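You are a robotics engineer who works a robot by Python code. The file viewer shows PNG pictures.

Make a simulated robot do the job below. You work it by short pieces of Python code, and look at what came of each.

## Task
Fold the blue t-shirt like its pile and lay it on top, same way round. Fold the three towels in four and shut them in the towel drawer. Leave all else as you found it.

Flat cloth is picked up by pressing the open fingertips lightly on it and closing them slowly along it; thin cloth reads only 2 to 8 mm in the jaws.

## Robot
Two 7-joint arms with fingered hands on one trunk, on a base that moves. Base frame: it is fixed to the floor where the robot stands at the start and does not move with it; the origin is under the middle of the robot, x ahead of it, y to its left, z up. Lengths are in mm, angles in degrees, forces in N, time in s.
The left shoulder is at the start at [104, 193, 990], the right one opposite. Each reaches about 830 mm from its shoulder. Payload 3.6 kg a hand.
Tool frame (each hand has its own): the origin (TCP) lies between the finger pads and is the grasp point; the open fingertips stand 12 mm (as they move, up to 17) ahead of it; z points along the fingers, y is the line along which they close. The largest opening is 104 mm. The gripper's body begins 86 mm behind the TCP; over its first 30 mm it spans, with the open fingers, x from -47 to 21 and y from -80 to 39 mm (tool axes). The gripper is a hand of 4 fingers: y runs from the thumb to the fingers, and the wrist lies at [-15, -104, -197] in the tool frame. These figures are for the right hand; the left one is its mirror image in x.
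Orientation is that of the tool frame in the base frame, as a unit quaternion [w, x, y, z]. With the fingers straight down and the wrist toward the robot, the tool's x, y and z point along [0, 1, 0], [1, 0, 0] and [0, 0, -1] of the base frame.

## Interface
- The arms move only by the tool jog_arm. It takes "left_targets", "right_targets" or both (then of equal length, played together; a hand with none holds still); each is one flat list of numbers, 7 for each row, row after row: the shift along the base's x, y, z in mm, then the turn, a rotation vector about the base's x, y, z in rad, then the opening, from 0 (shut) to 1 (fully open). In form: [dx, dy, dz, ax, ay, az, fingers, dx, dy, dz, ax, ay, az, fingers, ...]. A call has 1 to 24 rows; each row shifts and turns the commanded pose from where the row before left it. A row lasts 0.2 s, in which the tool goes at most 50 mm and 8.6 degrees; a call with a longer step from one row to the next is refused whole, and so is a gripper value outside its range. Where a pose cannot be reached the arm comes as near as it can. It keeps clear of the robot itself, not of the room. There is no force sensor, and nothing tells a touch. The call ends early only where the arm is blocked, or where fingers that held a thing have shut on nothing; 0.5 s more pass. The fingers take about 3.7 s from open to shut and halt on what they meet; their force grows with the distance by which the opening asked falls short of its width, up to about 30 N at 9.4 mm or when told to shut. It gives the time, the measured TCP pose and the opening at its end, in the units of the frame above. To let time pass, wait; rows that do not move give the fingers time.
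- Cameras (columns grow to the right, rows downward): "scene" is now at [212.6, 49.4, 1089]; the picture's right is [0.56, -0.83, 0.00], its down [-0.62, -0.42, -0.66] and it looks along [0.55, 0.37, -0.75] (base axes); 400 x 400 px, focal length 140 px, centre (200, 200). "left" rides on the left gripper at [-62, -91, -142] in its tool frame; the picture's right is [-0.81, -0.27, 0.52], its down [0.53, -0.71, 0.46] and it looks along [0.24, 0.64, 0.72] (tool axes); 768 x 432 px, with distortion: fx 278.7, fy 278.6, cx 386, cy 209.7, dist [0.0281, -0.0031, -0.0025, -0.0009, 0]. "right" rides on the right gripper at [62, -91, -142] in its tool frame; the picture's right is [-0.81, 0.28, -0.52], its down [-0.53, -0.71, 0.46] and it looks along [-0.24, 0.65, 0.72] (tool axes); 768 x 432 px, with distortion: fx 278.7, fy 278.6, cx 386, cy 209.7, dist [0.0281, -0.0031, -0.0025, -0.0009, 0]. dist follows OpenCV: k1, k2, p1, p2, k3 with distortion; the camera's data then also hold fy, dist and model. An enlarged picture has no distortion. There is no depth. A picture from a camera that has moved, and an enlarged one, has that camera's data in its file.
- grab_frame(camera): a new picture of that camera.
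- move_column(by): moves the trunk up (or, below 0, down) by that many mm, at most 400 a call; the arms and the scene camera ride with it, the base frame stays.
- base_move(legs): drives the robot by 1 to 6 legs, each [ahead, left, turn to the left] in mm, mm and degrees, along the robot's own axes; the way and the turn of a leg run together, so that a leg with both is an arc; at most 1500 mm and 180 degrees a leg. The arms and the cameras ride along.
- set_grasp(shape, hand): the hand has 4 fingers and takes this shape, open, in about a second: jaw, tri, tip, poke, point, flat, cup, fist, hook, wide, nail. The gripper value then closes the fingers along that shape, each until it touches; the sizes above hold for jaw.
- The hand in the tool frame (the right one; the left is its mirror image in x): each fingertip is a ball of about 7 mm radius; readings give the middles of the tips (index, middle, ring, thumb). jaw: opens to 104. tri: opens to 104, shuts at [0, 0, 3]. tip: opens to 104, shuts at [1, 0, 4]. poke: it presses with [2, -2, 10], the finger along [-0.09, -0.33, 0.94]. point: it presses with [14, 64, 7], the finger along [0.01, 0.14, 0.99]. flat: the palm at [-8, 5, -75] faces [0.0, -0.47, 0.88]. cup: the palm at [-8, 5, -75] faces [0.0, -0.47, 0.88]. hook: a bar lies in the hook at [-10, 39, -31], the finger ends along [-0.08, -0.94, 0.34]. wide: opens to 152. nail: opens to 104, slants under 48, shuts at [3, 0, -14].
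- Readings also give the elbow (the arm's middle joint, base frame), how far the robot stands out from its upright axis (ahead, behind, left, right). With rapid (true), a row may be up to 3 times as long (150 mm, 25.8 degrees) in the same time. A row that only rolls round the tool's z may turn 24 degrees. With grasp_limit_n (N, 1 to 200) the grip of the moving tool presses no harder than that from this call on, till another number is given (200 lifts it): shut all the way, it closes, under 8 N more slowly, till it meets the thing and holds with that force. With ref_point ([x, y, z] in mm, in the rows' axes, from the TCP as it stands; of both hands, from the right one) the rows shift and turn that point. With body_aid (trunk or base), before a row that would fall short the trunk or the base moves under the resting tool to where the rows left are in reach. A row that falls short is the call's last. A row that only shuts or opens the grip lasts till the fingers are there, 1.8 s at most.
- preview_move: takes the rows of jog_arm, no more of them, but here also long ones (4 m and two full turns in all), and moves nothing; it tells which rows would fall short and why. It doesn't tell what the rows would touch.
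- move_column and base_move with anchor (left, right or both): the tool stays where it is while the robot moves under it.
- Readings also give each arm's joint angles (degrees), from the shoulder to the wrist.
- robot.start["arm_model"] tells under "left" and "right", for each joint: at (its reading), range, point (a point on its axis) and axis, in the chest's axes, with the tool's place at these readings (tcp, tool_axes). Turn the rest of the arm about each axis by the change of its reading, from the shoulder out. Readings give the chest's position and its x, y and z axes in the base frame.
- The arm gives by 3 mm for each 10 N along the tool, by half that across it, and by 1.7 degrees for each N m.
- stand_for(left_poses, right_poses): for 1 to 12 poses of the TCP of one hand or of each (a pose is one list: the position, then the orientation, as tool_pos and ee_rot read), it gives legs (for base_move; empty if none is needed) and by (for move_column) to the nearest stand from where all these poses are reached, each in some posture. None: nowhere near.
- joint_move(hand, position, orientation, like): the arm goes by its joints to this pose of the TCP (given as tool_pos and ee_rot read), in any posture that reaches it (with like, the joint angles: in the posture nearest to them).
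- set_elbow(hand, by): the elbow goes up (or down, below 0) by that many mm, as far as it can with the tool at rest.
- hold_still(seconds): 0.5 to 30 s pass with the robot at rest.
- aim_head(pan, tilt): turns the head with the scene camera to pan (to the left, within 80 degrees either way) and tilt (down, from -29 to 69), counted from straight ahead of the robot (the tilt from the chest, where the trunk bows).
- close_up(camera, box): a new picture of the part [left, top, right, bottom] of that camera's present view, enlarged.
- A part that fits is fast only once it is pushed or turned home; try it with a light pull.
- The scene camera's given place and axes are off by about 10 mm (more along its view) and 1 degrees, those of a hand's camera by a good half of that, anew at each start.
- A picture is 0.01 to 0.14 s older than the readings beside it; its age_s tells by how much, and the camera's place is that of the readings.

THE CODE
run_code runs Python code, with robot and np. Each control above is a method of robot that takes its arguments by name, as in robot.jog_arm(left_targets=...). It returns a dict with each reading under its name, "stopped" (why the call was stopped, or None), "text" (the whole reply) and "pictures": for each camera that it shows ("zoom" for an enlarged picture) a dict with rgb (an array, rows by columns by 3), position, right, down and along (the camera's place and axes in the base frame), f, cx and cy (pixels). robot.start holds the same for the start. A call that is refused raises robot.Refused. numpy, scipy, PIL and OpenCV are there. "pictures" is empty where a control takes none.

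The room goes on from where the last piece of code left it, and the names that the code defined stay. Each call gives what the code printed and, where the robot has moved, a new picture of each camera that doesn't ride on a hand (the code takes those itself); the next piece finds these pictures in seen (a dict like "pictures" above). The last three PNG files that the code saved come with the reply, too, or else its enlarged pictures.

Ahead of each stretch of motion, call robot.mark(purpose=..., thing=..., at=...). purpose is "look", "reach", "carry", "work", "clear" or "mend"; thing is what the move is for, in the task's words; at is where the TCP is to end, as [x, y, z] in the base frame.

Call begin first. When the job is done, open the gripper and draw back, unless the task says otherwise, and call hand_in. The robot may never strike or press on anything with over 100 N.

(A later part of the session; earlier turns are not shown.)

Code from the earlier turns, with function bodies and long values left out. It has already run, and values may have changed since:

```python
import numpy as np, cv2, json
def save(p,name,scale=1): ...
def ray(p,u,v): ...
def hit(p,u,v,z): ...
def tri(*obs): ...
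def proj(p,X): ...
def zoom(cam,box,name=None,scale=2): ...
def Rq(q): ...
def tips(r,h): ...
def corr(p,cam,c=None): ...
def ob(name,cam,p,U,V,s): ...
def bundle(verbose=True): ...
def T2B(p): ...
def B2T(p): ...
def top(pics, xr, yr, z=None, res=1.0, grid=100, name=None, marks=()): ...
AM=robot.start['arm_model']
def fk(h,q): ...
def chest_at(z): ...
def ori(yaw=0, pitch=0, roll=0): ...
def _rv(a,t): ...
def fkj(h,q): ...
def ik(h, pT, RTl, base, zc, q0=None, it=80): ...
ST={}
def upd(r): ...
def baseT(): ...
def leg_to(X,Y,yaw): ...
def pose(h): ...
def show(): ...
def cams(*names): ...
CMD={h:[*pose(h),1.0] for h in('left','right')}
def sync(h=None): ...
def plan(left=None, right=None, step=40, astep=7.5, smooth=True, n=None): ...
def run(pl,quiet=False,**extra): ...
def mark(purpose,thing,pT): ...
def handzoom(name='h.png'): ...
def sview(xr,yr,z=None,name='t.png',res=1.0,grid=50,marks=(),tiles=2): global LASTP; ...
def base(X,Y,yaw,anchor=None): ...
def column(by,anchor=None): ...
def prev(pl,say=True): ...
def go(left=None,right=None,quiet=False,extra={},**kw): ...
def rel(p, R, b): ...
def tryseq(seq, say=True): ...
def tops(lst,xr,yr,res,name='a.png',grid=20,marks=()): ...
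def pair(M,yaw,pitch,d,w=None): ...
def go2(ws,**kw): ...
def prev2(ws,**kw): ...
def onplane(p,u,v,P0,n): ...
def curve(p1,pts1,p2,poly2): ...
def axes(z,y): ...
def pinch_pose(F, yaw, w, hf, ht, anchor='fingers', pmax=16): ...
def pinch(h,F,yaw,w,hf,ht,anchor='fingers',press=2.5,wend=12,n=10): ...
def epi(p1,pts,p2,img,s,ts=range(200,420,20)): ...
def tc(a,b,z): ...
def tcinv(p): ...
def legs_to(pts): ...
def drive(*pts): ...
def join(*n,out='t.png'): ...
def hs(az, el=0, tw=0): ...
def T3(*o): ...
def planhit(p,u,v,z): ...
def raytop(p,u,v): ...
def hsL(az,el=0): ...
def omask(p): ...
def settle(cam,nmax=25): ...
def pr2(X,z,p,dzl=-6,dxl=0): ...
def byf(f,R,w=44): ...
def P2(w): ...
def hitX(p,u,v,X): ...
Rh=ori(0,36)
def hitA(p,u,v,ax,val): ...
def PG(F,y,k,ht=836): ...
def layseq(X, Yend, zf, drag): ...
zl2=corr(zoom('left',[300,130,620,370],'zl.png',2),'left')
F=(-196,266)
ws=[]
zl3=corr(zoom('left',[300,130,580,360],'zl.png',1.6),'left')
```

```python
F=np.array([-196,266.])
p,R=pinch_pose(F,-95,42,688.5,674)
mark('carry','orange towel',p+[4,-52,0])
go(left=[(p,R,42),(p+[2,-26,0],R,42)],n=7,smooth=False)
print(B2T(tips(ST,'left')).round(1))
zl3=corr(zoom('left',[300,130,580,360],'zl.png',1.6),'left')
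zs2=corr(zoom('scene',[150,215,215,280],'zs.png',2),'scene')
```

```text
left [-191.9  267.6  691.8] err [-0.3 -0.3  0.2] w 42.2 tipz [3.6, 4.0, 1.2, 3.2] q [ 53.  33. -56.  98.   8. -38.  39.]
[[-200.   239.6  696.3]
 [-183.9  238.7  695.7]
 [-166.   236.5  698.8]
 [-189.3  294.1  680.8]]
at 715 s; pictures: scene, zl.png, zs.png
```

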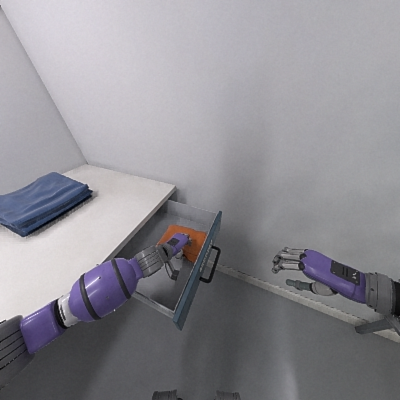

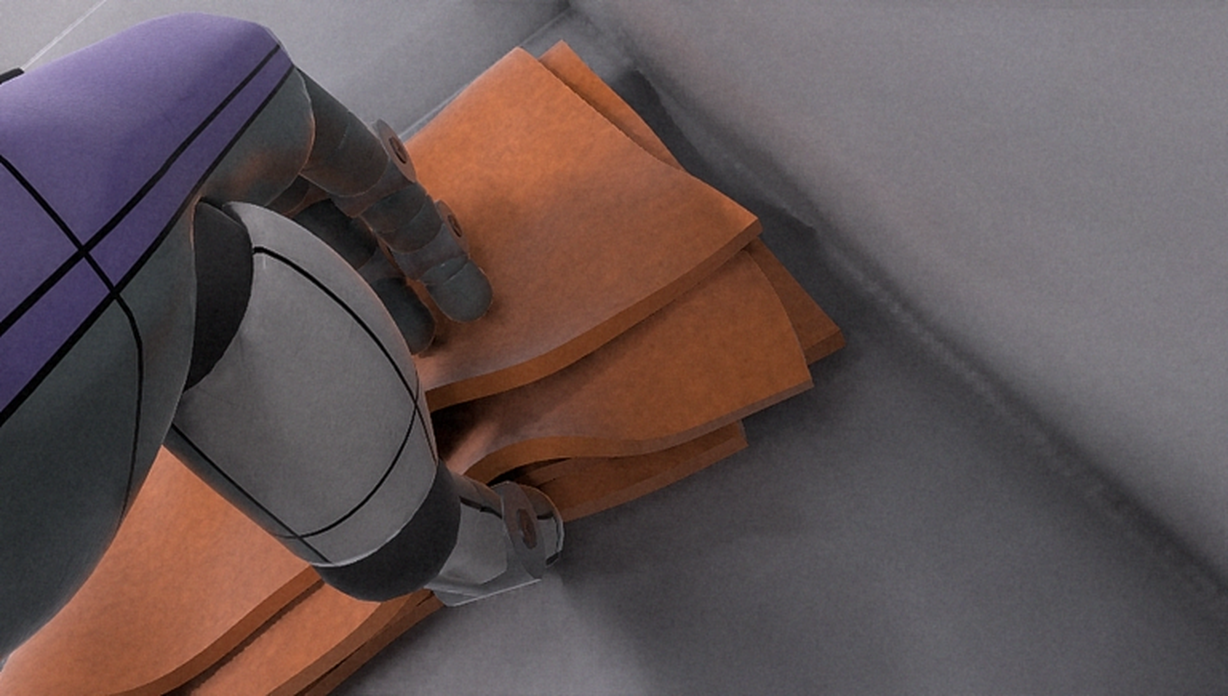

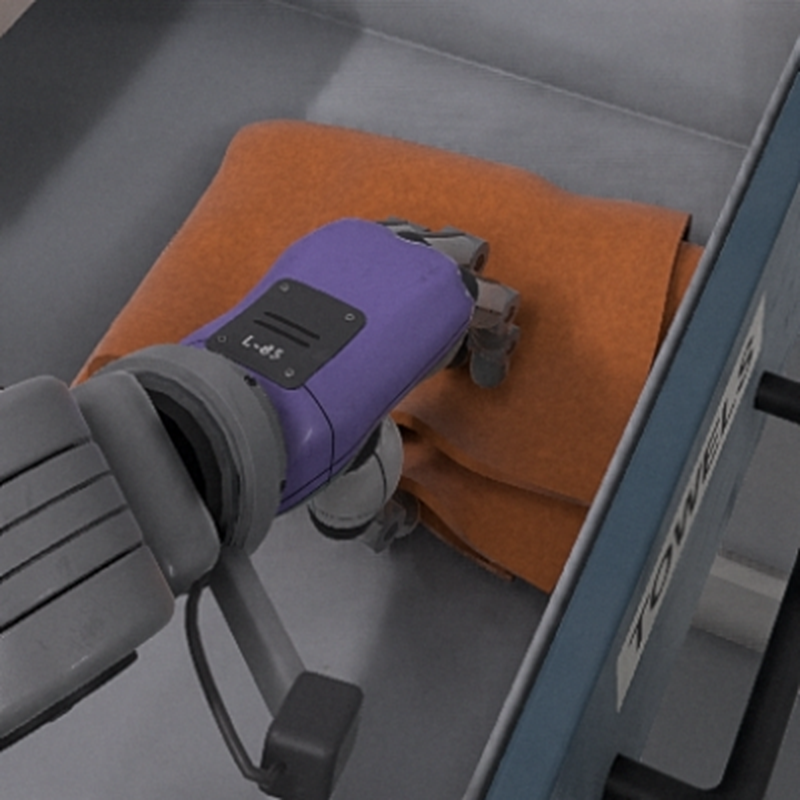

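```python
pc=CMD['left'][0].copy()
F=np.array([-147,244.])
p,R=pinch_pose(F,-92,52,688.5,674)
print(p)
mark('carry','orange towel',p+[2,-42,0])
go(left=[(pc+[4,7,14],R,48),(p+[-8,0,18],R,52),(p,R,52)],n=6,quiet=True)
zl4=corr(zoom('left',[300,130,580,360],'zl0.png',1.2),'left')
go(left=[(p+[2,-42,0],R,52)],n=5)
print(B2T(tips(ST,'left')).round(1))
zl3=corr(zoom('left',[300,130,580,360],'zl.png',1.6),'left')
zs2=corr(zoom('scene',[150,215,215,280],'zs.png',2),'scene')
```

```text
[-145.84872939  276.96807676  691.40360025]
left [-144.1  234.7  691.2] err [-0.2 -0.3 -0.2] w 51.2 tipz [4.5, 3.5, 0.7, 3.2] q [ 60.  32. -56.  88.  17. -36.  34.]
[[-151.4  201.8  694.9]
 [-134.6  201.9  695.7]
 [-116.7  200.4  698.8]
 [-142.7  267.   679.8]]
at 718 s; pictures: scene, zl0.png, zl.png, zs.png
```

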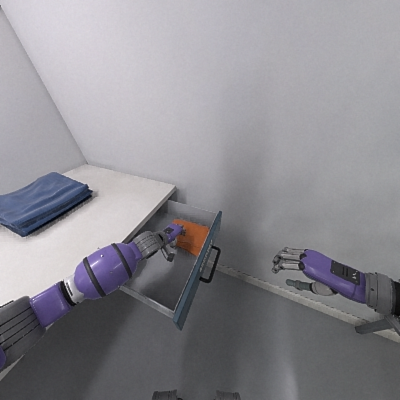

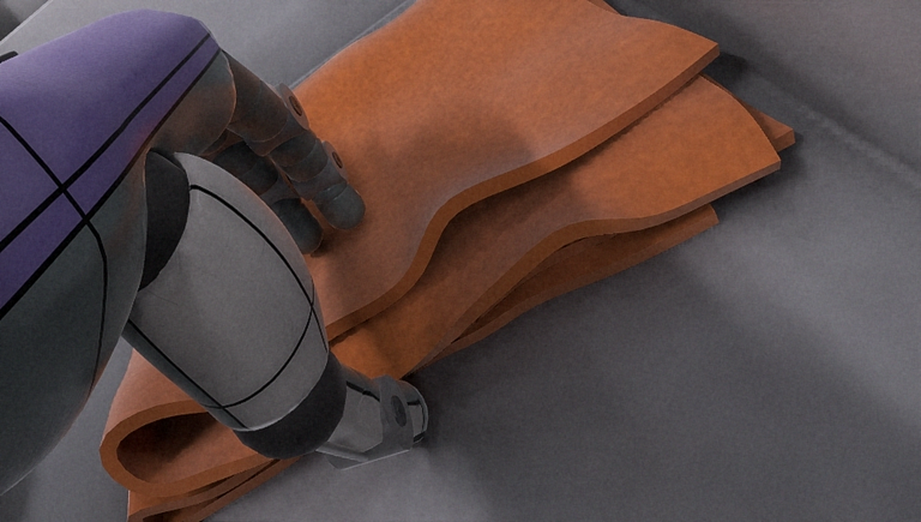

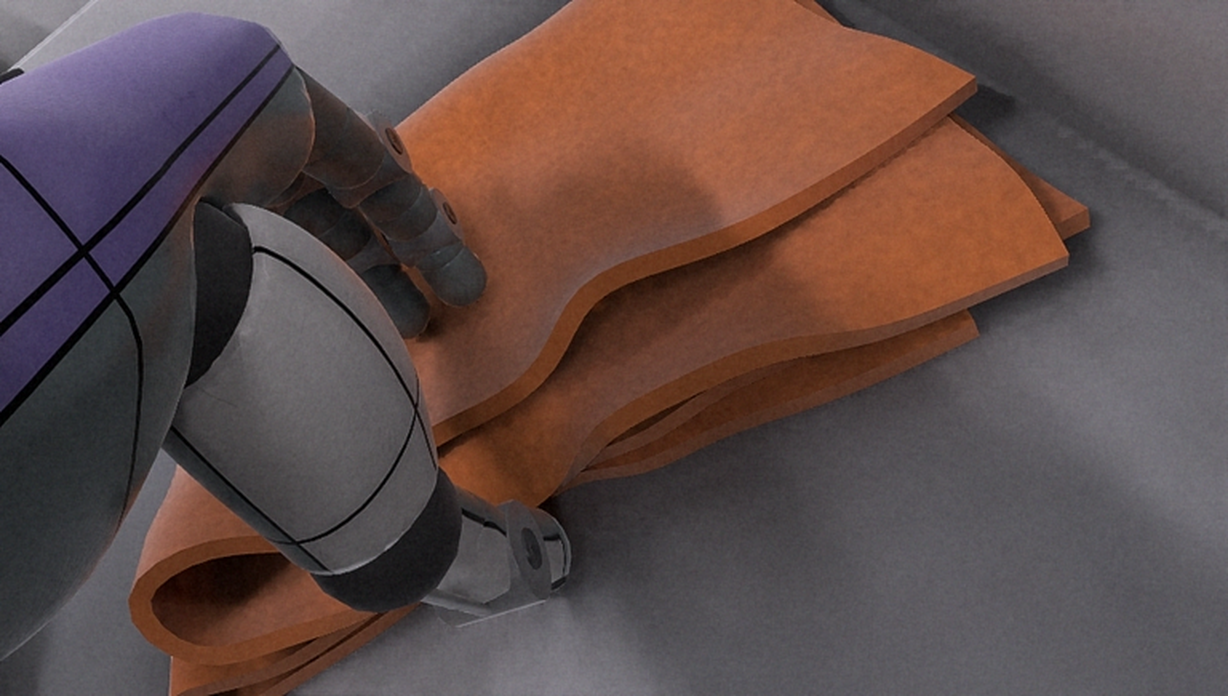

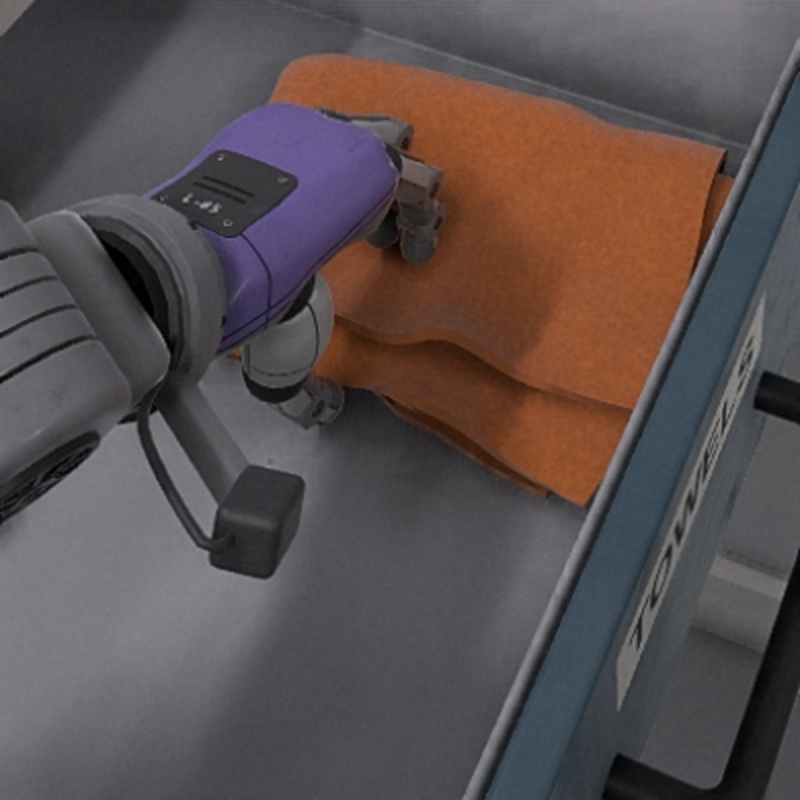

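```python
pg,Rg=PG((300,870),-98,60)
print(pg)
lay=[([-150,440,950],ori(-90,-12)),([-150,440,822],ori(-90,-18)),([-150,371,786],ori(-90,-24)),([-150,325,693],ori(-90,-12))]
for b in [(-440,735,-55),(-440,735,-48),(-440,735,-42),(-440,735,-35),(-420,760,-48),(-420,760,-42),(-400,775,-48)]:
    q=np.array(ST['left_joint angles']);out=[]
    for p,R in lay[::-1]+[(pg+[0,0,130],Rg),(pg,Rg)]:
        e,q,el=ik('left',p,R,b,1157,q);out.append(e)
    print(b,out,q,el)
```

```text
[294.87800214 833.55509148 838.44107678]
(-440, 735, -55) [0.0, 0.0, 0.0, 0.0, 0.0, 0.0] [ 51.  83. -32.  45. 120. -78. -91.] [  37.  927. 1108.]
(-440, 735, -48) [0.0, 0.0, 0.0, 0.0, 0.0, 0.0] [ 75.  72. -40.  42. 103. -83. -88.] [  33.  933. 1083.]
(-440, 735, -42) [0.0, 0.0, 0.0, 0.0, 0.0, 0.0] [ 88.  63. -49.  38.  98. -85. -88.] [  33.  930. 1079.]
(-440, 735, -35) [0.0, 0.0, 0.0, 0.0, 0.0, 0.0] [ 98.  50. -53.  27.  92. -87. -91.] [  31.  912. 1082.]
(-420, 760, -48) [0.0, 0.0, 0.0, 0.0, 0.0, 0.0] [ 68.  77. -40.  56. 108. -77. -80.] [  44.  979. 1090.]
(-420, 760, -42) [0.0, 0.0, 0.0, 0.0, 0.0, 0.0] [ 82.  67. -49.  52. 101. -80. -79.] [  43.  979. 1077.]
(-400, 775, -48) [0.0, 0.0, 0.0, 0.0, 0.0, 0.0] [ 66.  81. -44.  65. 112. -72. -75.] [  58. 1010. 1103.]
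at 718 s; pictures: none, as the robot has not moved
```

```python
print(AM['left']['range'])
pp,Rp=PG((160,1100),-90,60)
for b in [(-380,820,-55),(-380,820,-65),(-350,850,-60),(-340,870,-70),(-350,900,-60),(-380,900,-50)]:
    q=np.array(ST['left_joint angles']);out=[];qs=[]
    for p,R in lay[::-1]+[(pg+[0,0,130],Rg),(pg,Rg),(pp+[0,0,130],Rp),(pp,Rp)]:
        e,q,el=ik('left',p,R,b,1157,q);out.append(e);qs.append((q,el))
    print(b,out);print('   lay',qs[0],'\n   green',qs[5],'\n   pink',qs[7])
```

```text
[[-66.0, 170.0], [-23.0, 147.0], [-147.0, 147.0], [2.0, 144.0], [-164.0, 164.0], [-115.0, 115.0], [-172.0, 172.0]]
(-380, 820, -55) [0.0, 0.0, 0.0, 0.0, 0.0, 0.0, 0.0, 0.0]
   lay (array([ 82.,   3., -75.,  63.,  40., -60.,  26.]), array([-46., 656., 960.])) 
   green (array([ 81.,  93., -72.,  76., 124., -59., -72.]), array([  85., 1038., 1147.])) 
   pink (array([ 116.,  134., -107.,   95.,  119.,  -65.,  -86.]), array([ -93., 1171., 1151.]))
(-380, 820, -65) [0.0, 0.0, 0.0, 0.0, 0.0, 0.0, 25.0, 0.0]
   lay (array([ 78.,  17., -70.,  76.,  37., -64.,  32.]), array([-18., 648., 949.])) 
   green (array([ 109.,  107., -102.,   77.,  126.,  -60.,  -77.]), array([  78., 1021., 1152.])) 
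   pink (array([ 115.,  145., -109.,   90.,  122.,  -67.,  -93.]), array([ -95., 1137., 1156.]))
(-350, 850, -60) [0.0, 0.0, 0.0, 0.0, 0.0, 0.0, 14.2, 0.0]
   lay (array([ 83.,   2., -75.,  59.,  40., -60.,  29.]), array([-36., 652., 966.])) 
   green (array([ 94., 101., -88.,  87., 122., -54., -66.]), array([ 109., 1063., 1162.])) 
   pink (array([ 109.,  143., -109.,  104.,  122.,  -57.,  -86.]), array([ -77., 1186., 1182.]))
(-340, 870, -70) [0.0, 0.0, 0.0, 0.0, 0.0, 0.0, 98.2, 23.5]
   lay (array([ 81.,  11., -69.,  65.,  37., -62.,  33.]), array([-16., 645., 959.])) 
   green (array([ 110.,  115., -103.,   91.,  120.,  -54.,  -66.]), array([ 109., 1064., 1158.])) 
   pink (array([  95.,  146., -117.,  104.,  141.,  -47., -101.]), array([ -28., 1148., 1235.]))
(-350, 900, -60) [0.0, 0.0, 0.0, 0.0, 0.0, 0.0, 0.0, 0.0]
   lay (array([ 89., -13., -74.,  28.,  49., -50.,  15.]), array([-102.,  658., 1003.])) 
   green (array([ 83.,  96., -75.,  87., 119., -53., -59.]), array([ 126., 1086., 1154.])) 
   pink (array([ 106.,  139., -108.,  111.,  120.,  -51.,  -77.]), array([ -58., 1229., 1191.]))
(-380, 900, -50) [31.3, 124.6, 843.4, 0.0, 0.0, 0.0, 0.0, 0.0]
   lay (array([ 91., -22., -76.,   4.,  59., -40.,  -3.]), array([-137.,  687., 1014.])) 
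   green (array([ 74.,  72., -46.,  73., 100., -71., -57.]), array([  99., 1082., 1079.])) 
   pink (array([ 106.,  121., -102.,  107.,  118.,  -53.,  -70.]), array([ -56., 1251., 1175.]))
at 718 s; pictures: none, as the robot has not moved
```

```python
lay2=[([-150,440,950],ori(-90,-12)),([-150,440,822],ori(-90,-18)),([-150,371,786],ori(-90,-24)),([-150,325,693],ori(-90,-12)),([-150,325,850],ori(-90,-12)),([-150,440,950],ori(-90,-12))]
lay3=[([-150,300,950],ori(-90,-12)),([-150,280,850],ori(-90,-18)),([-150,200,800],ori(-90,-24)),([-150,135,715],ori(-90,-12)),([-150,200,900],ori(-90,-12))]
for b in [(-390,810,-48),(-390,790,-52),(-400,780,-48)]:
    seq=[([-140,330,860],ori(-90,0)),([-120,450,960],ori(-90,0)),(pg+[-150,-100,130],Rg),(pg+[0,0,130],Rg),(pg,Rg),(pg+[0,0,170],Rg),([50,650,1000],ori(-92,-12))]+lay2+[([0,800,980],ori(-90,-12)),(pp+[0,0,130],Rp),(pp,Rp),(pp+[0,0,170],Rp),([-50,700,1000],ori(-90,-12))]+lay3
    print(b,len(seq));tryseq([(b,s,None) for s in seq])
    print([ik('right',p,Rh,b,1157)[0:3] for p in ([-331,296,704],[-30,296,704])])
```

```text
(-390, 810, -48) 23
Traceback (most recent call last):
  File "code246", line 5, in <module>
    print(b,len(seq));tryseq([(b,s,None) for s in seq])
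                      ~~~~~~^^^^^^^^^^^^^^^^^^^^^^^^^^^
  File "code38", line 16, in tryseq
    t=robot.preview_move(**kw)['text'];t='\n'.join(l for l in t.split('\n') if 'fingertips at the last' not in l)
      ~~~~~~~~~~~~~~~~~~^^^^^^
Refused: row 19 goes too far
at 718 s; pictures: scene
```

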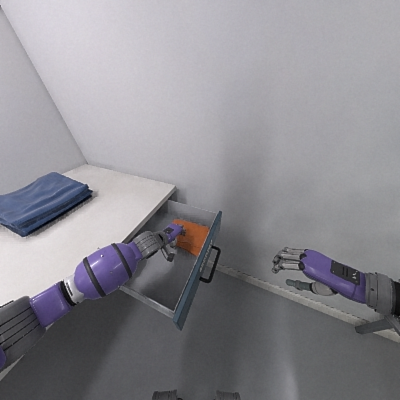

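```python
for b in [(-390,810,-48),(-390,790,-52),(-400,780,-48)]:
    s1=[([-140,330,860],ori(-90,0)),([-120,450,960],ori(-90,0)),(pg+[-150,-100,130],Rg),(pg+[0,0,130],Rg),(pg,Rg),(pg+[0,0,170],Rg),([50,650,1000],ori(-92,-12))]+lay2
    s2=[([-140,330,860],ori(-90,0)),([-120,450,960],ori(-90,0)),([0,800,980],ori(-90,-12)),(pp+[0,0,130],Rp),(pp,Rp),(pp+[0,0,170],Rp),([-50,700,1000],ori(-90,-12))]+lay3
    print(b)
    for s_ in (s1,s2): tryseq([(b,s,None) for s in s_])
    print([ik('right',p,Rh,b,1157)[0:3] for p in ([-331,296,704],[-30,296,704])])
```

```text
(-390, 810, -48)
every row is in reach
left hand would fall short: row 3, 4, 5, 7, 8, 10, 11, 12 (row 3: joint 4 at its end (1 is at the shoulder); short by 203.0 mm and 6.0 degrees; no clear posture reaches the last pose from here; it does with the base 100.0 mm ahead and 0.0 to the left; it does with the tool turned by [-19.0, -22.0, -4.0] degrees about the base axes; with body_aid the robot looks for a place from which the rows are in reach)
[(0.0, array([ 19.,  24.,  23.,  82., 101., -71., -93.]), array([-603.,  554.,  867.])), (0.0, array([ 53.,  12., -13.,  60.,  91., -43., -85.]), array([-429.,  478.,  876.]))]
(-390, 790, -52)
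every row is in reach
left hand would fall short: row 3, 4, 5, 6, 7, 8, 10, 11, 12 (row 3: joint 4 at its end (1 is at the shoulder); short by 264.0 mm and 9.0 degrees; another posture of the arm reaches the last pose; with body_aid the robot looks for a place from which the rows are in reach)
[(0.0, array([ 19.,  23.,  18.,  86., 100., -69., -91.]), array([-616.,  551.,  864.])), (0.0, array([ 54.,  10., -20.,  61.,  92., -39., -84.]), array([-440.,  466.,  876.]))]
(-400, 780, -48)
every row is in reach
left hand would fall short: row 3, 4, 5, 7, 8, 10, 11, 12 (row 3: joint 4 at its end (1 is at the shoulder); short by 242.0 mm and 8.0 degrees; another posture of the arm reaches the last pose; with body_aid the robot looks for a place from which the rows are in reach)
[(0.0, array([ 14.,  22.,  22.,  89., 100., -68., -91.]), array([-621.,  549.,  865.])), (0.0, array([ 77.,  33., -86.,  66.,  30.,  16.,  29.]), array([-463.,  345.,  962.]))]
at 718 s; pictures: scene
```

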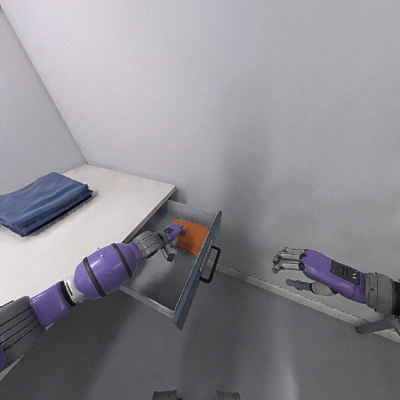

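```python
pc=CMD['left'][0].copy()
mark('clear','orange towel',[-135,420,950])
go(left=[(pc+[0,10,22],None,54),([-142,300,800],ori(-91,5),58),([-135,420,950],ori(-92,-4),60)],step=40)
sview((-300,20),(60,520),z=690,res=0.6,grid=20,name='t1.png')
mark('reach','green towel',pg)
drive((-400,780,-48))
upd(robot.aim_head(pan=38,tilt=38))
sview((100,480),(720,1060),z=835,res=0.5,grid=20)
save(cams('scene')[0],'s.png',2)
```

```text
left [-136.3  419.8  950.5] err [-1.3 -0.2  0.5] w 59.5 tipz [4.3, 3.7, 1.4, 3.3] q [ 79.  61. -42. 141.  63. -88.  43.]
left [ -7.8 583.7 950.2] y [ 0.31 -0.95 -0.07] z [-0.02  0.07 -1.  ] w 59.5 q [ 78.  61. -42. 141.  63. -87.  43.] el [  83.  924. 1054.]
right [-337.5  369.3  879. ] y [0.88 0.02 0.47] z [ 0.47  0.01 -0.88] w 28.8 q [ 38. 106. -56. 134.  53.  20.  10.] el [-718.  387. 1214.]
base [-402.4  785.2  -48. ] chest z 1157.1 t 722.8
None [480.0, 260.0, 530.0, 570.0]
at 724 s; pictures: scene, t1.png, t.png, s.png
```

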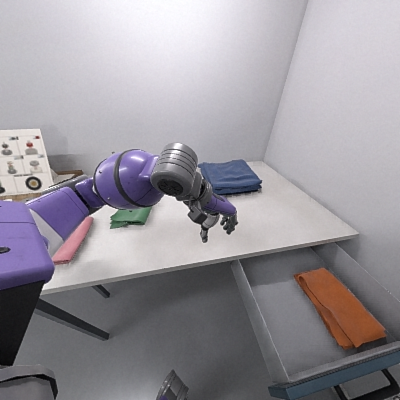

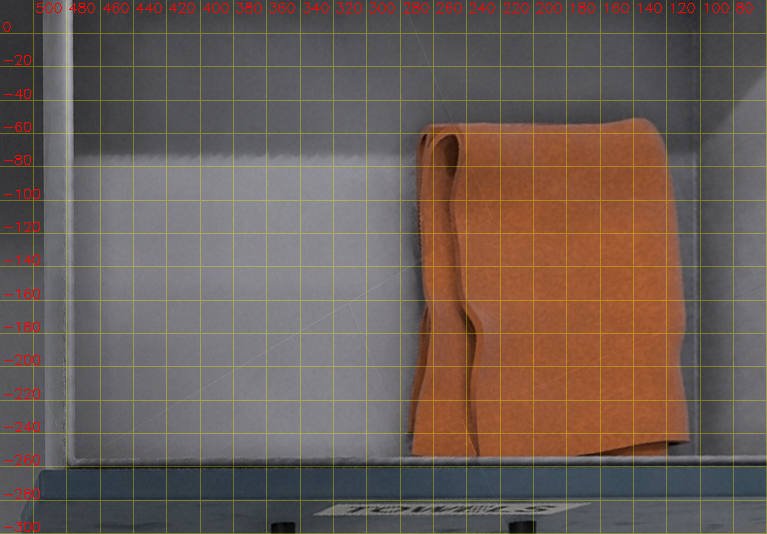

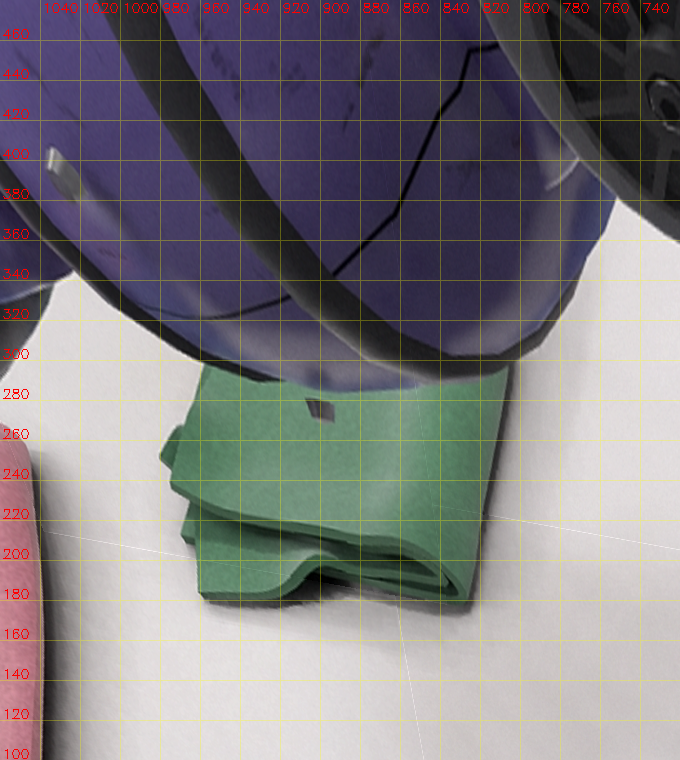

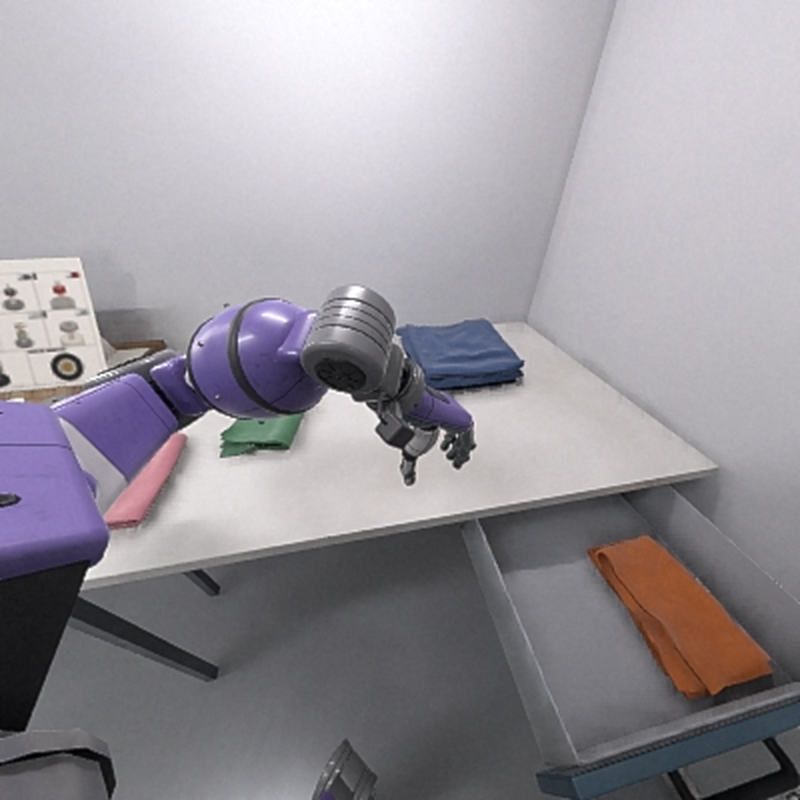

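```python
FG=np.array([304,871.]);yg=-98
pg,Rg=PG(FG,yg,62)
mark('reach','green towel',pg)
go(left=[([170,730,935],ori(-88,-8),62),(pg+[-15,-8,70],Rg,62),(pg+[0,0,45],Rg,62)],step=42)
l=corr(cams('left')[0],'left');save(l,'l.png',1.8)
sview((140,460),(740,1020),z=835,res=0.4,grid=20)
top([l],(140,460),(740,1020),z=835,res=0.4,grid=20,name='t1.png');
```

```text
left [298.2 834.2 883.5] err [-0.5  0.6  0.1] w 62.0 tipz [4.3, 4.2, 1.2, 2.6] q [ 66.  82. -36.  66. 109. -79. -72.]
at 727 s; pictures: scene, l.png, t.png, t1.png
```

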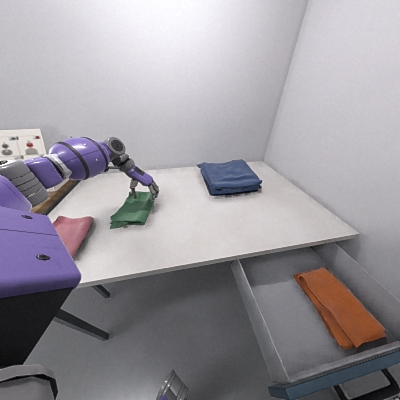

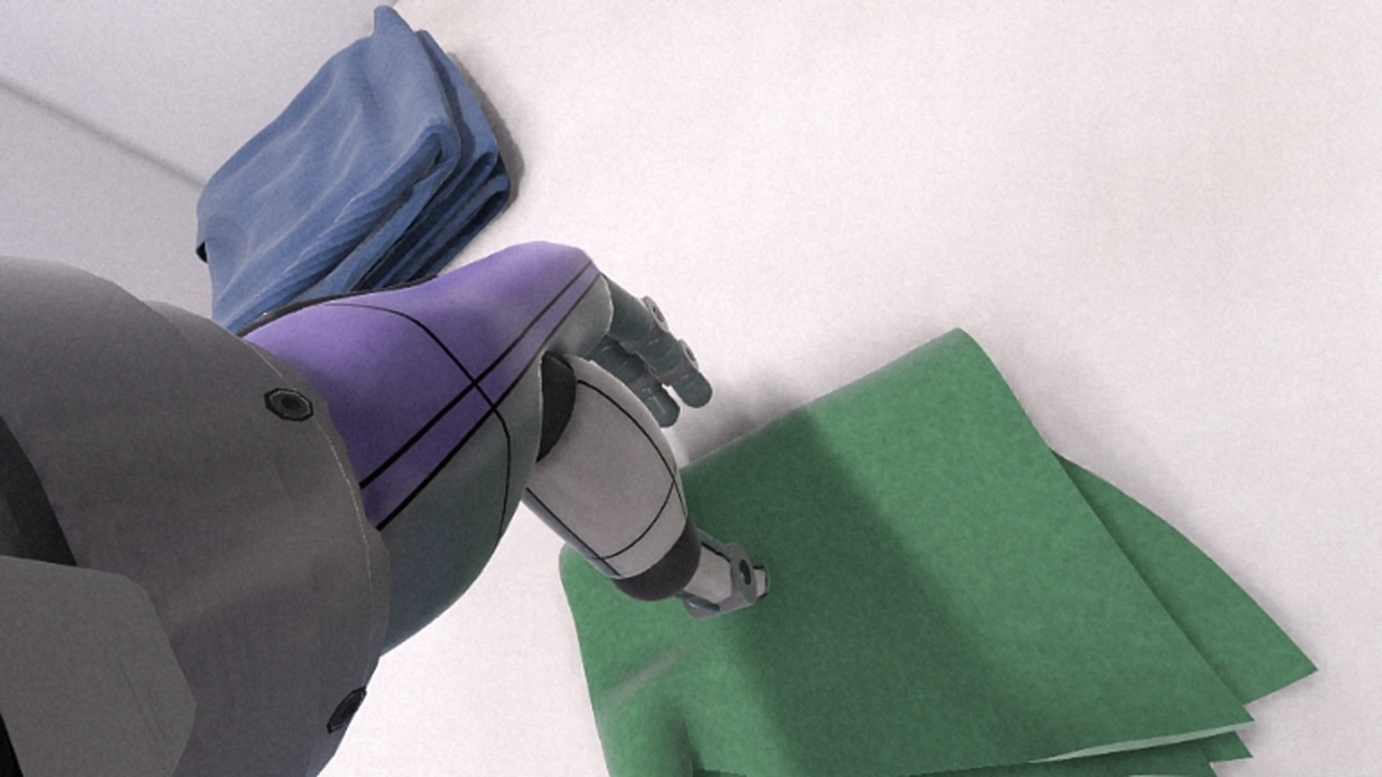

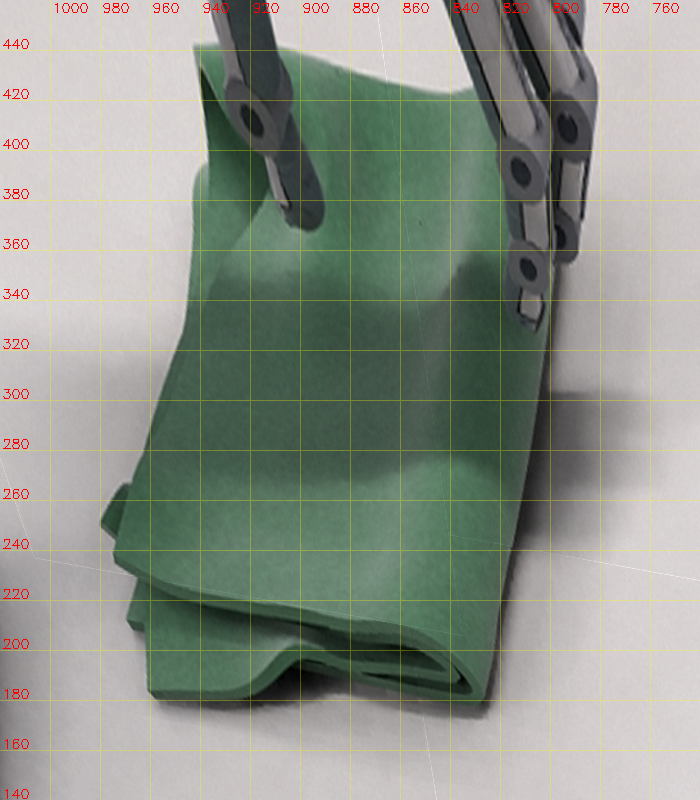

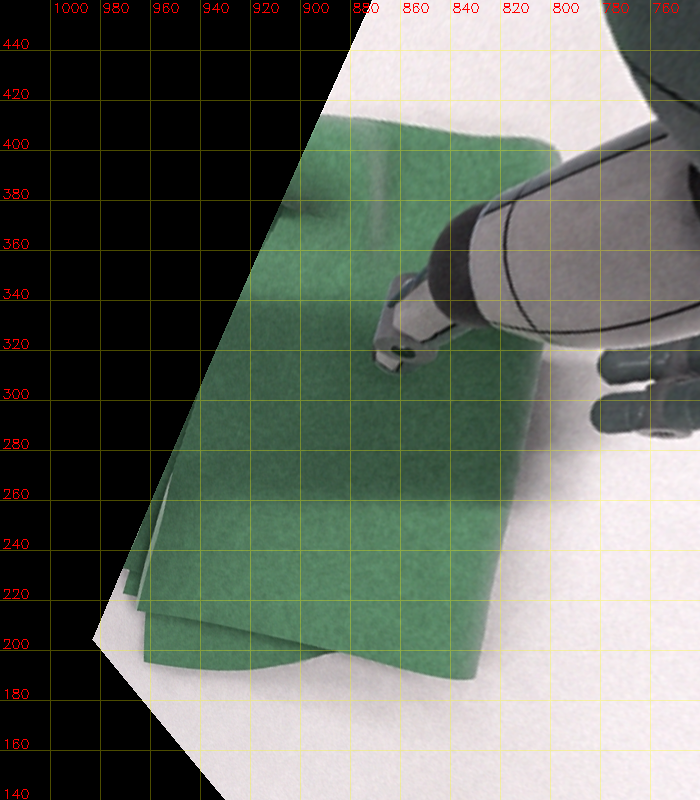

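```python
FG=np.array([305,864.]);yg=-99.5
pg,Rg=PG(FG,yg,62)
mark('reach','green towel',pg)
go(left=[(pg+[0,0,14],Rg,62),(pg-[0,0,2.5],Rg,62)],n=4)
print(B2T(tips(ST,'left')).round(1))
ws=[]
for k in (53,44,36,28):
    p,R=PG(FG,yg,k);ws.append((p-[0,0,2.5],R,k))
go(left=ws,n=11,smooth=False)
print(B2T(tips(ST,'left')).round(1))
zl=corr(zoom('left',[300,130,620,400],'zl.png',1.6),'left')
zs=corr(zoom('scene',[100,170,170,240],'zs.png',2),'scene')
```

```text
left [298.7 826.8 837.6] err [-0.1  0.1  1.7] w 62.0 tipz [4.3, 4.1, 1.2, 2.6] q [ 66.  78. -41.  63. 110. -74. -76.]
[[286.6 792.9 826.7]
 [303.5 789.6 826.8]
 [319.8 785.6 829.5]
 [305.4 864.9 842.1]]
left [301.  843.7 837. ] err [-0.6  0.   1.2] w 27.0 tipz [3.9, 5.0, 0.0, 3.0] q [ 69.  78. -43.  66.  99. -77. -70.]
[[292.5 827.4 826.6]
 [308.9 824.3 825.4]
 [325.1 819.5 830. ]
 [304.4 863.5 841. ]]
at 731 s; pictures: scene, zl.png, zs.png
```

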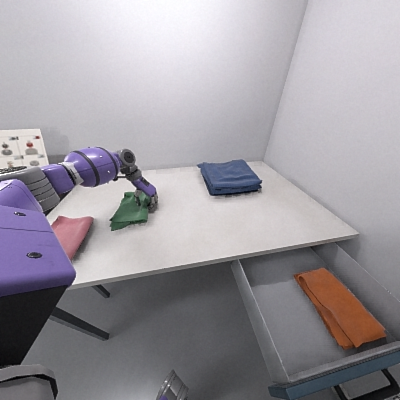

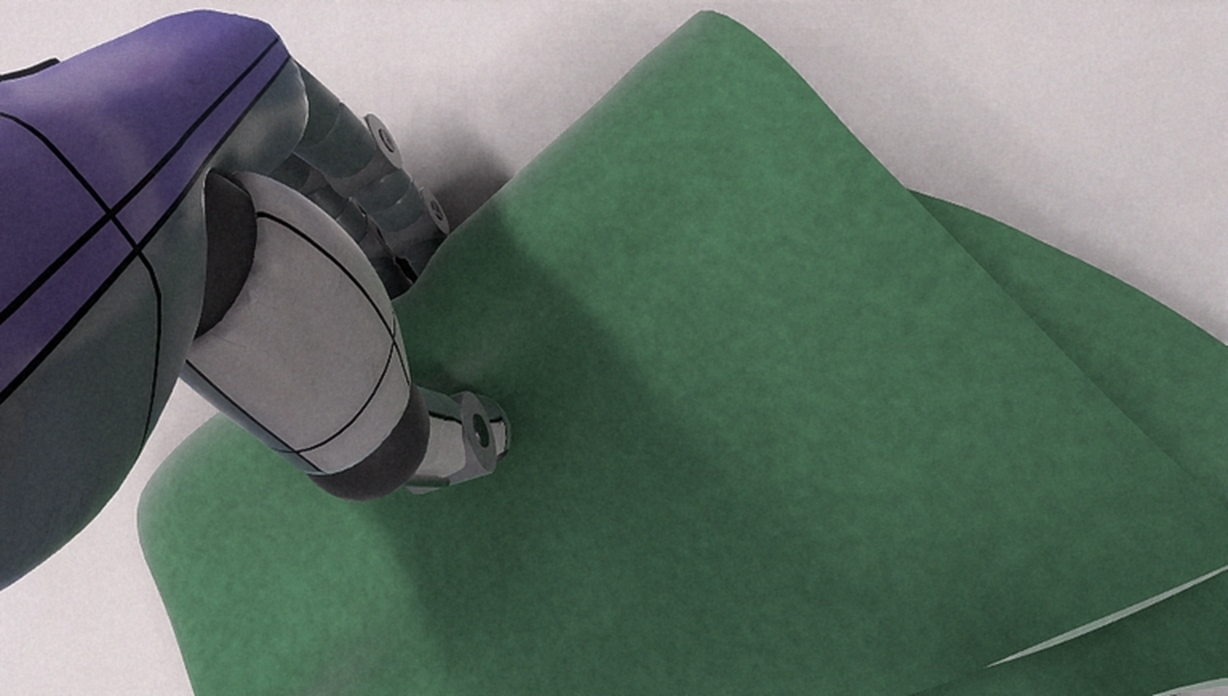

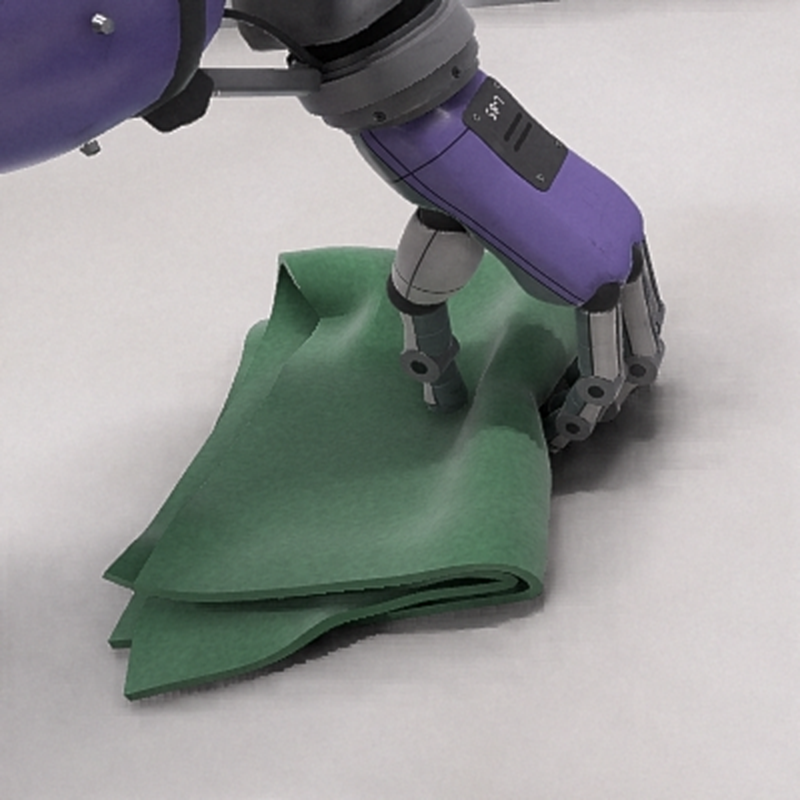

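```python
ws=[]
for k in (22,16):
    p,R=PG(FG,yg,k);ws.append((p-[0,0,2.0],R,k))
go(left=ws,n=5,smooth=False,extra=dict(grasp_limit_n=15))
print(B2T(tips(ST,'left')).round(1))
zs=corr(zoom('scene',[100,170,170,240],'zs0.png',2),'scene')
go(left=[(None,None,0)],n=3,extra=dict(grasp_limit_n=15))
print(B2T(tips(ST,'left')).round(1))
zl=corr(zoom('left',[300,130,620,400],'zl.png',1.6),'left')
zs=corr(zoom('scene',[100,170,170,240],'zs.png',2),'scene')
```

```text
left [301.9 849.6 837.2] err [-0.7 -0.1  1. ] w 16.0 tipz [3.2, 2.3, 0.4, 0.8] q [ 72.  76. -45.  68.  90. -80. -64.]
[[294.5 841.6 828.7]
 [311.4 837.7 829.2]
 [328.2 836.2 832.1]
 [302.3 860.8 842.2]]
left [302.  849.8 837.2] err [-0.6  0.   1. ] w 11.0 tipz [3.9, 4.0, 0.2, 1.8] q [ 72.  76. -45.  68.  90. -80. -64.]
[[295.1 841.7 827.9]
 [311.4 839.6 828.2]
 [328.1 839.5 833.9]
 [302.9 861.4 841.3]]
at 734 s; pictures: scene, zs0.png, zl.png, zs.png
```

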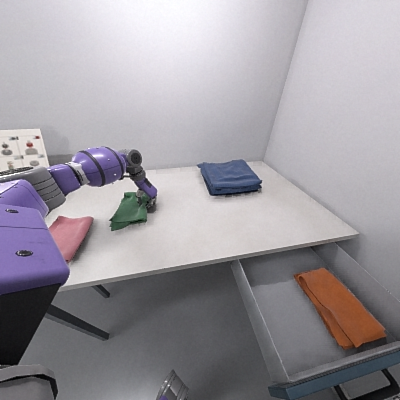

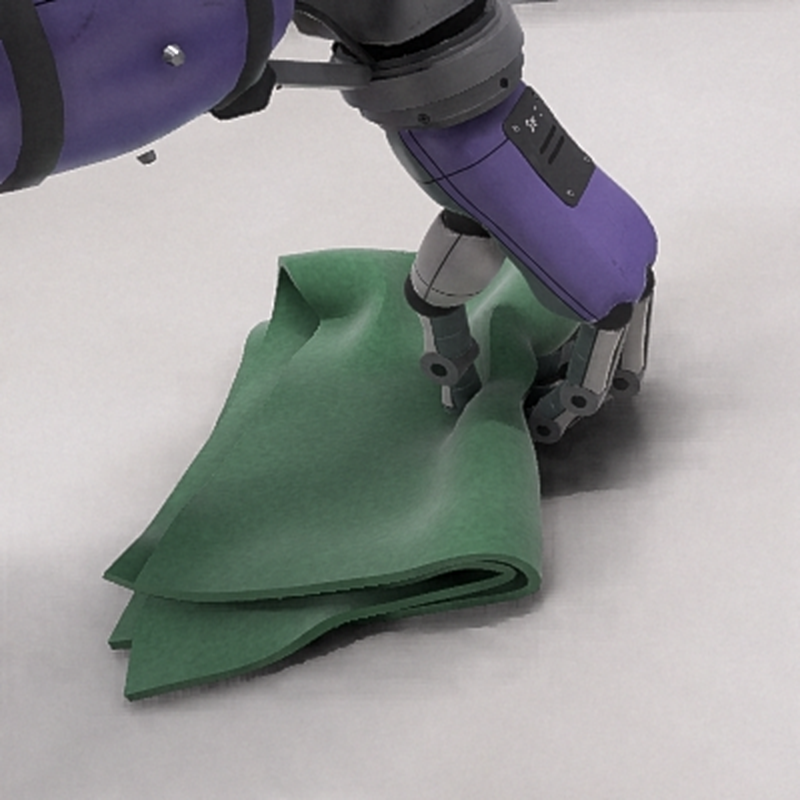

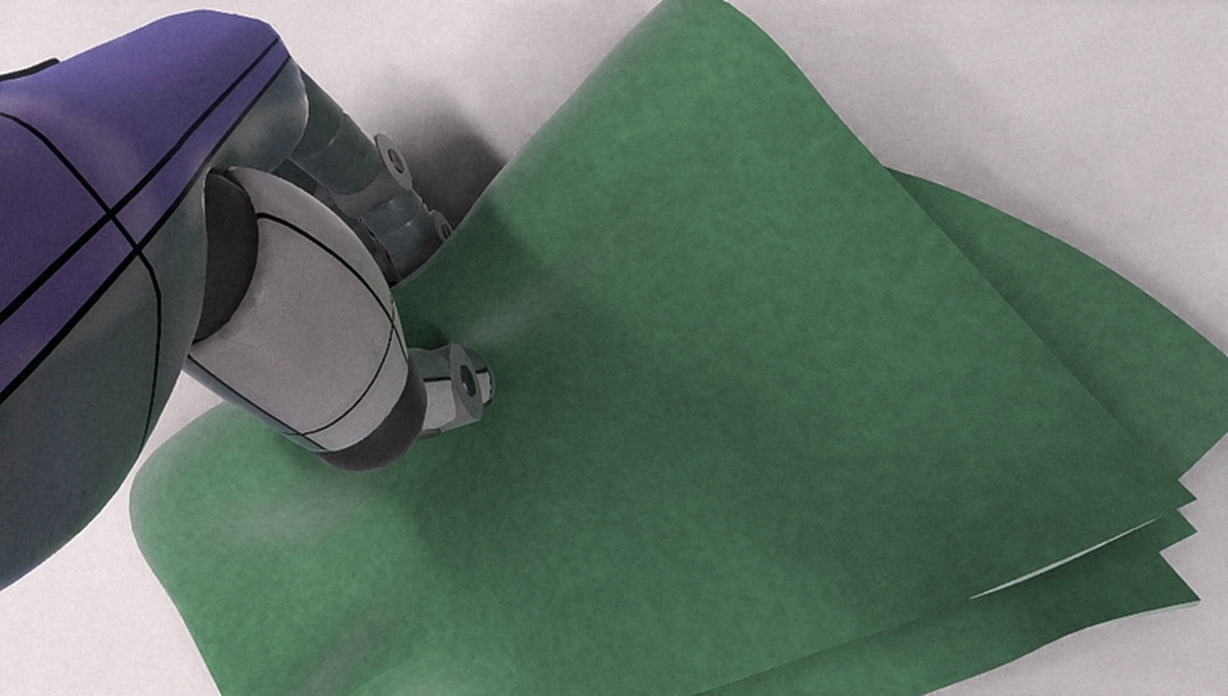

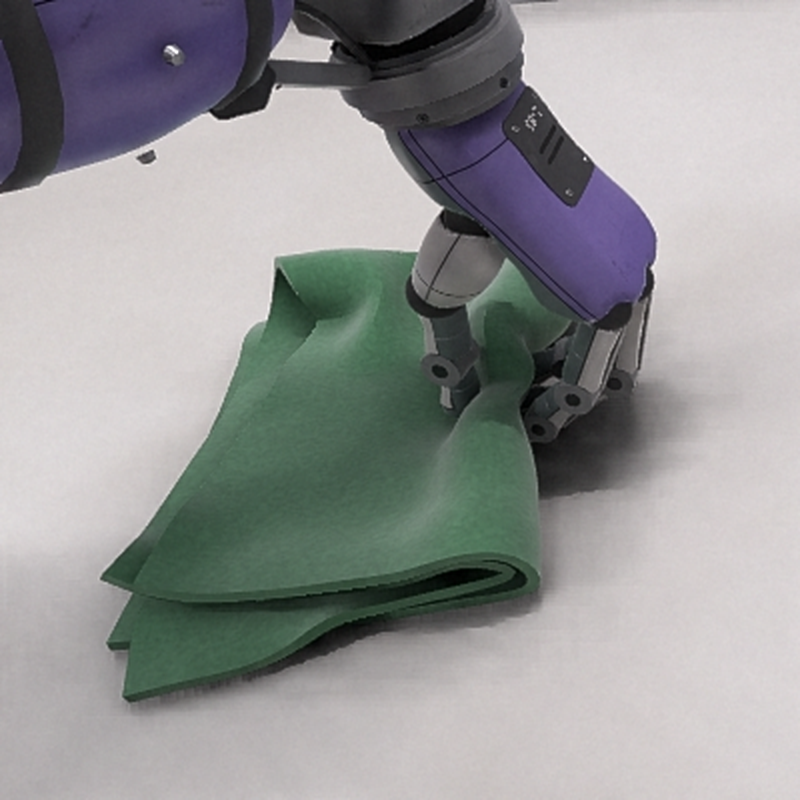

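```python
pc=CMD['left'][0].copy()
mark('carry','green towel',[-150,335,693])
go(left=[(pc+[-2,-3,25],ori(-99,-27),0),(pc+[-15,-15,85],ori(-98,-25),0),([230,790,975],ori(-95,-22),0)],step=22)
zl=corr(cams('left')[0],'left');save(zl,'zl.png',1.6)
zs=corr(zoom('scene',[105,135,205,235],'zs.png',2),'scene')
```

```text
left [229.9 790.4 975.2] err [-0.1  0.4  0.2] w 5.0 tipz [5.0, 4.5, 1.3, 3.4] q [ 79.  85. -36.  92.  97. -91. -40.]
at 738 s; pictures: scene, zl.png, zs.png
```

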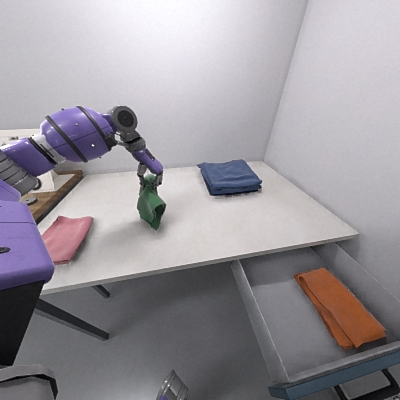

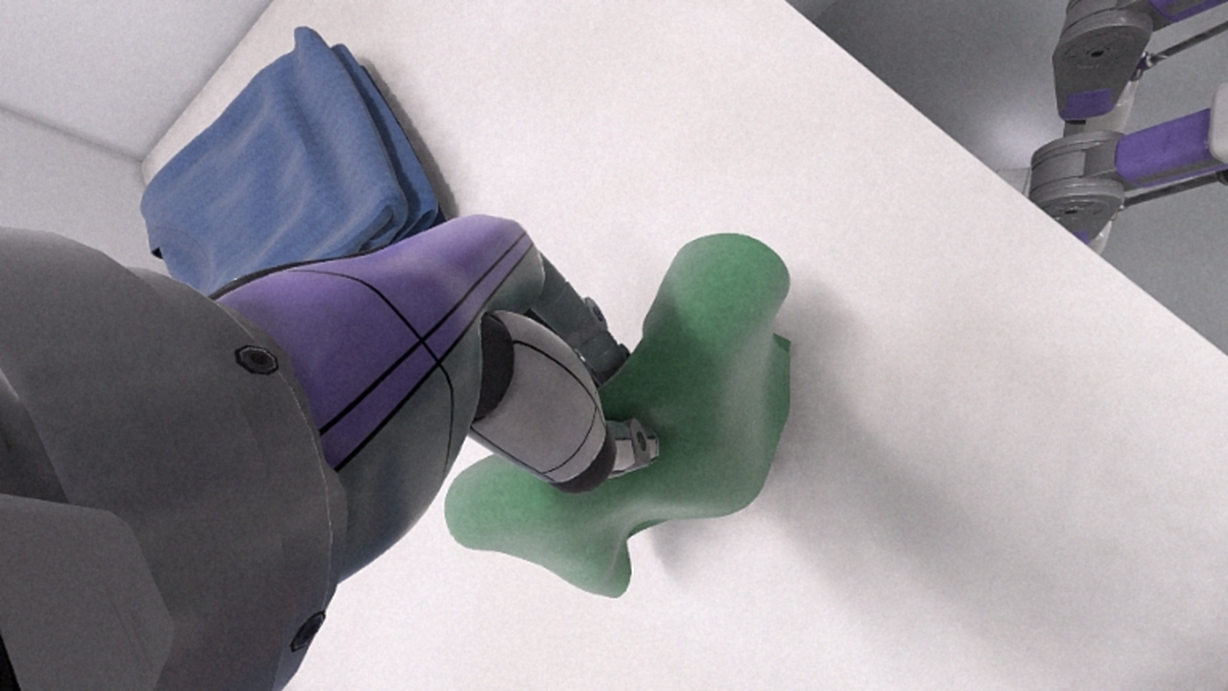

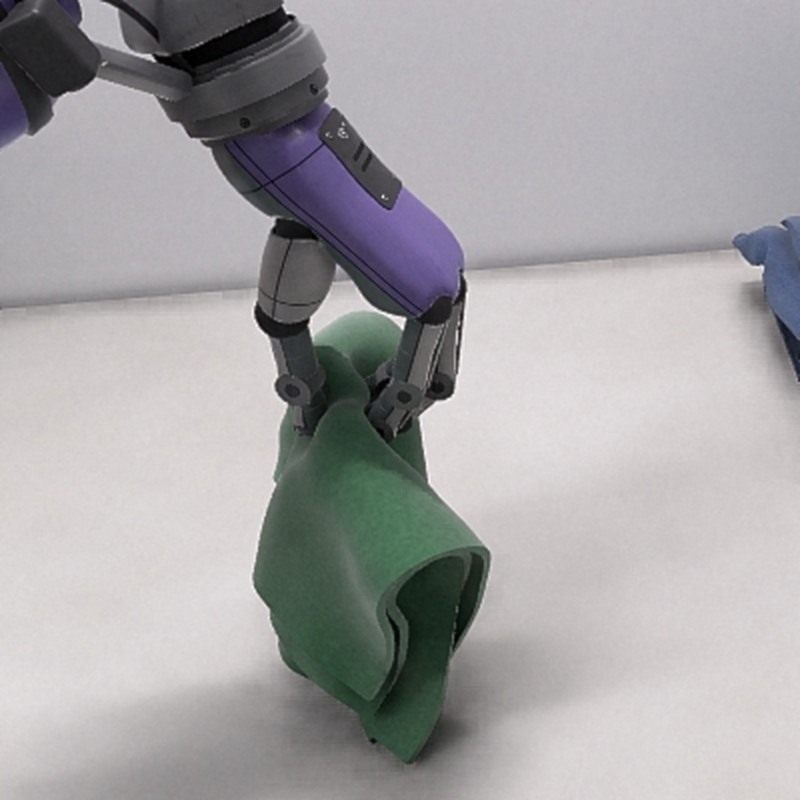

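```python
go(left=[([90,670,985],ori(-92,-22),0),([-90,520,978],ori(-90,-22),0),([-150,440,945],ori(-90,-22),0),([-152,440,870],ori(-90,-24),0),([-152,452,828],ori(-90,-25),0)],step=32)
zl=corr(cams('left')[0],'left');save(zl,'zl.png',1.6)
S=corr(cams('scene')[0],'scene');uv=proj(S,T2B([-150,440,770]))[0];print(uv)
zs=corr(zoom('scene',[uv[0]-70,uv[1]-70,uv[0]+70,uv[1]+70],'zs.png',2),'scene')
zr=corr(cams('right')[0],'right');save(zr,'zr.png',1.6)
```

```text
left [-152.3  453.   827.8] err [-0.3  1.  -0.2] w 3.5 tipz [5.7, 3.5, 1.1, 2.9] q [ 95.  19. -80. 106.  60. -88.  42.]
[274.38766524 307.00996736]
at 743 s; pictures: scene, zl.png, zs.png, zr.png
```

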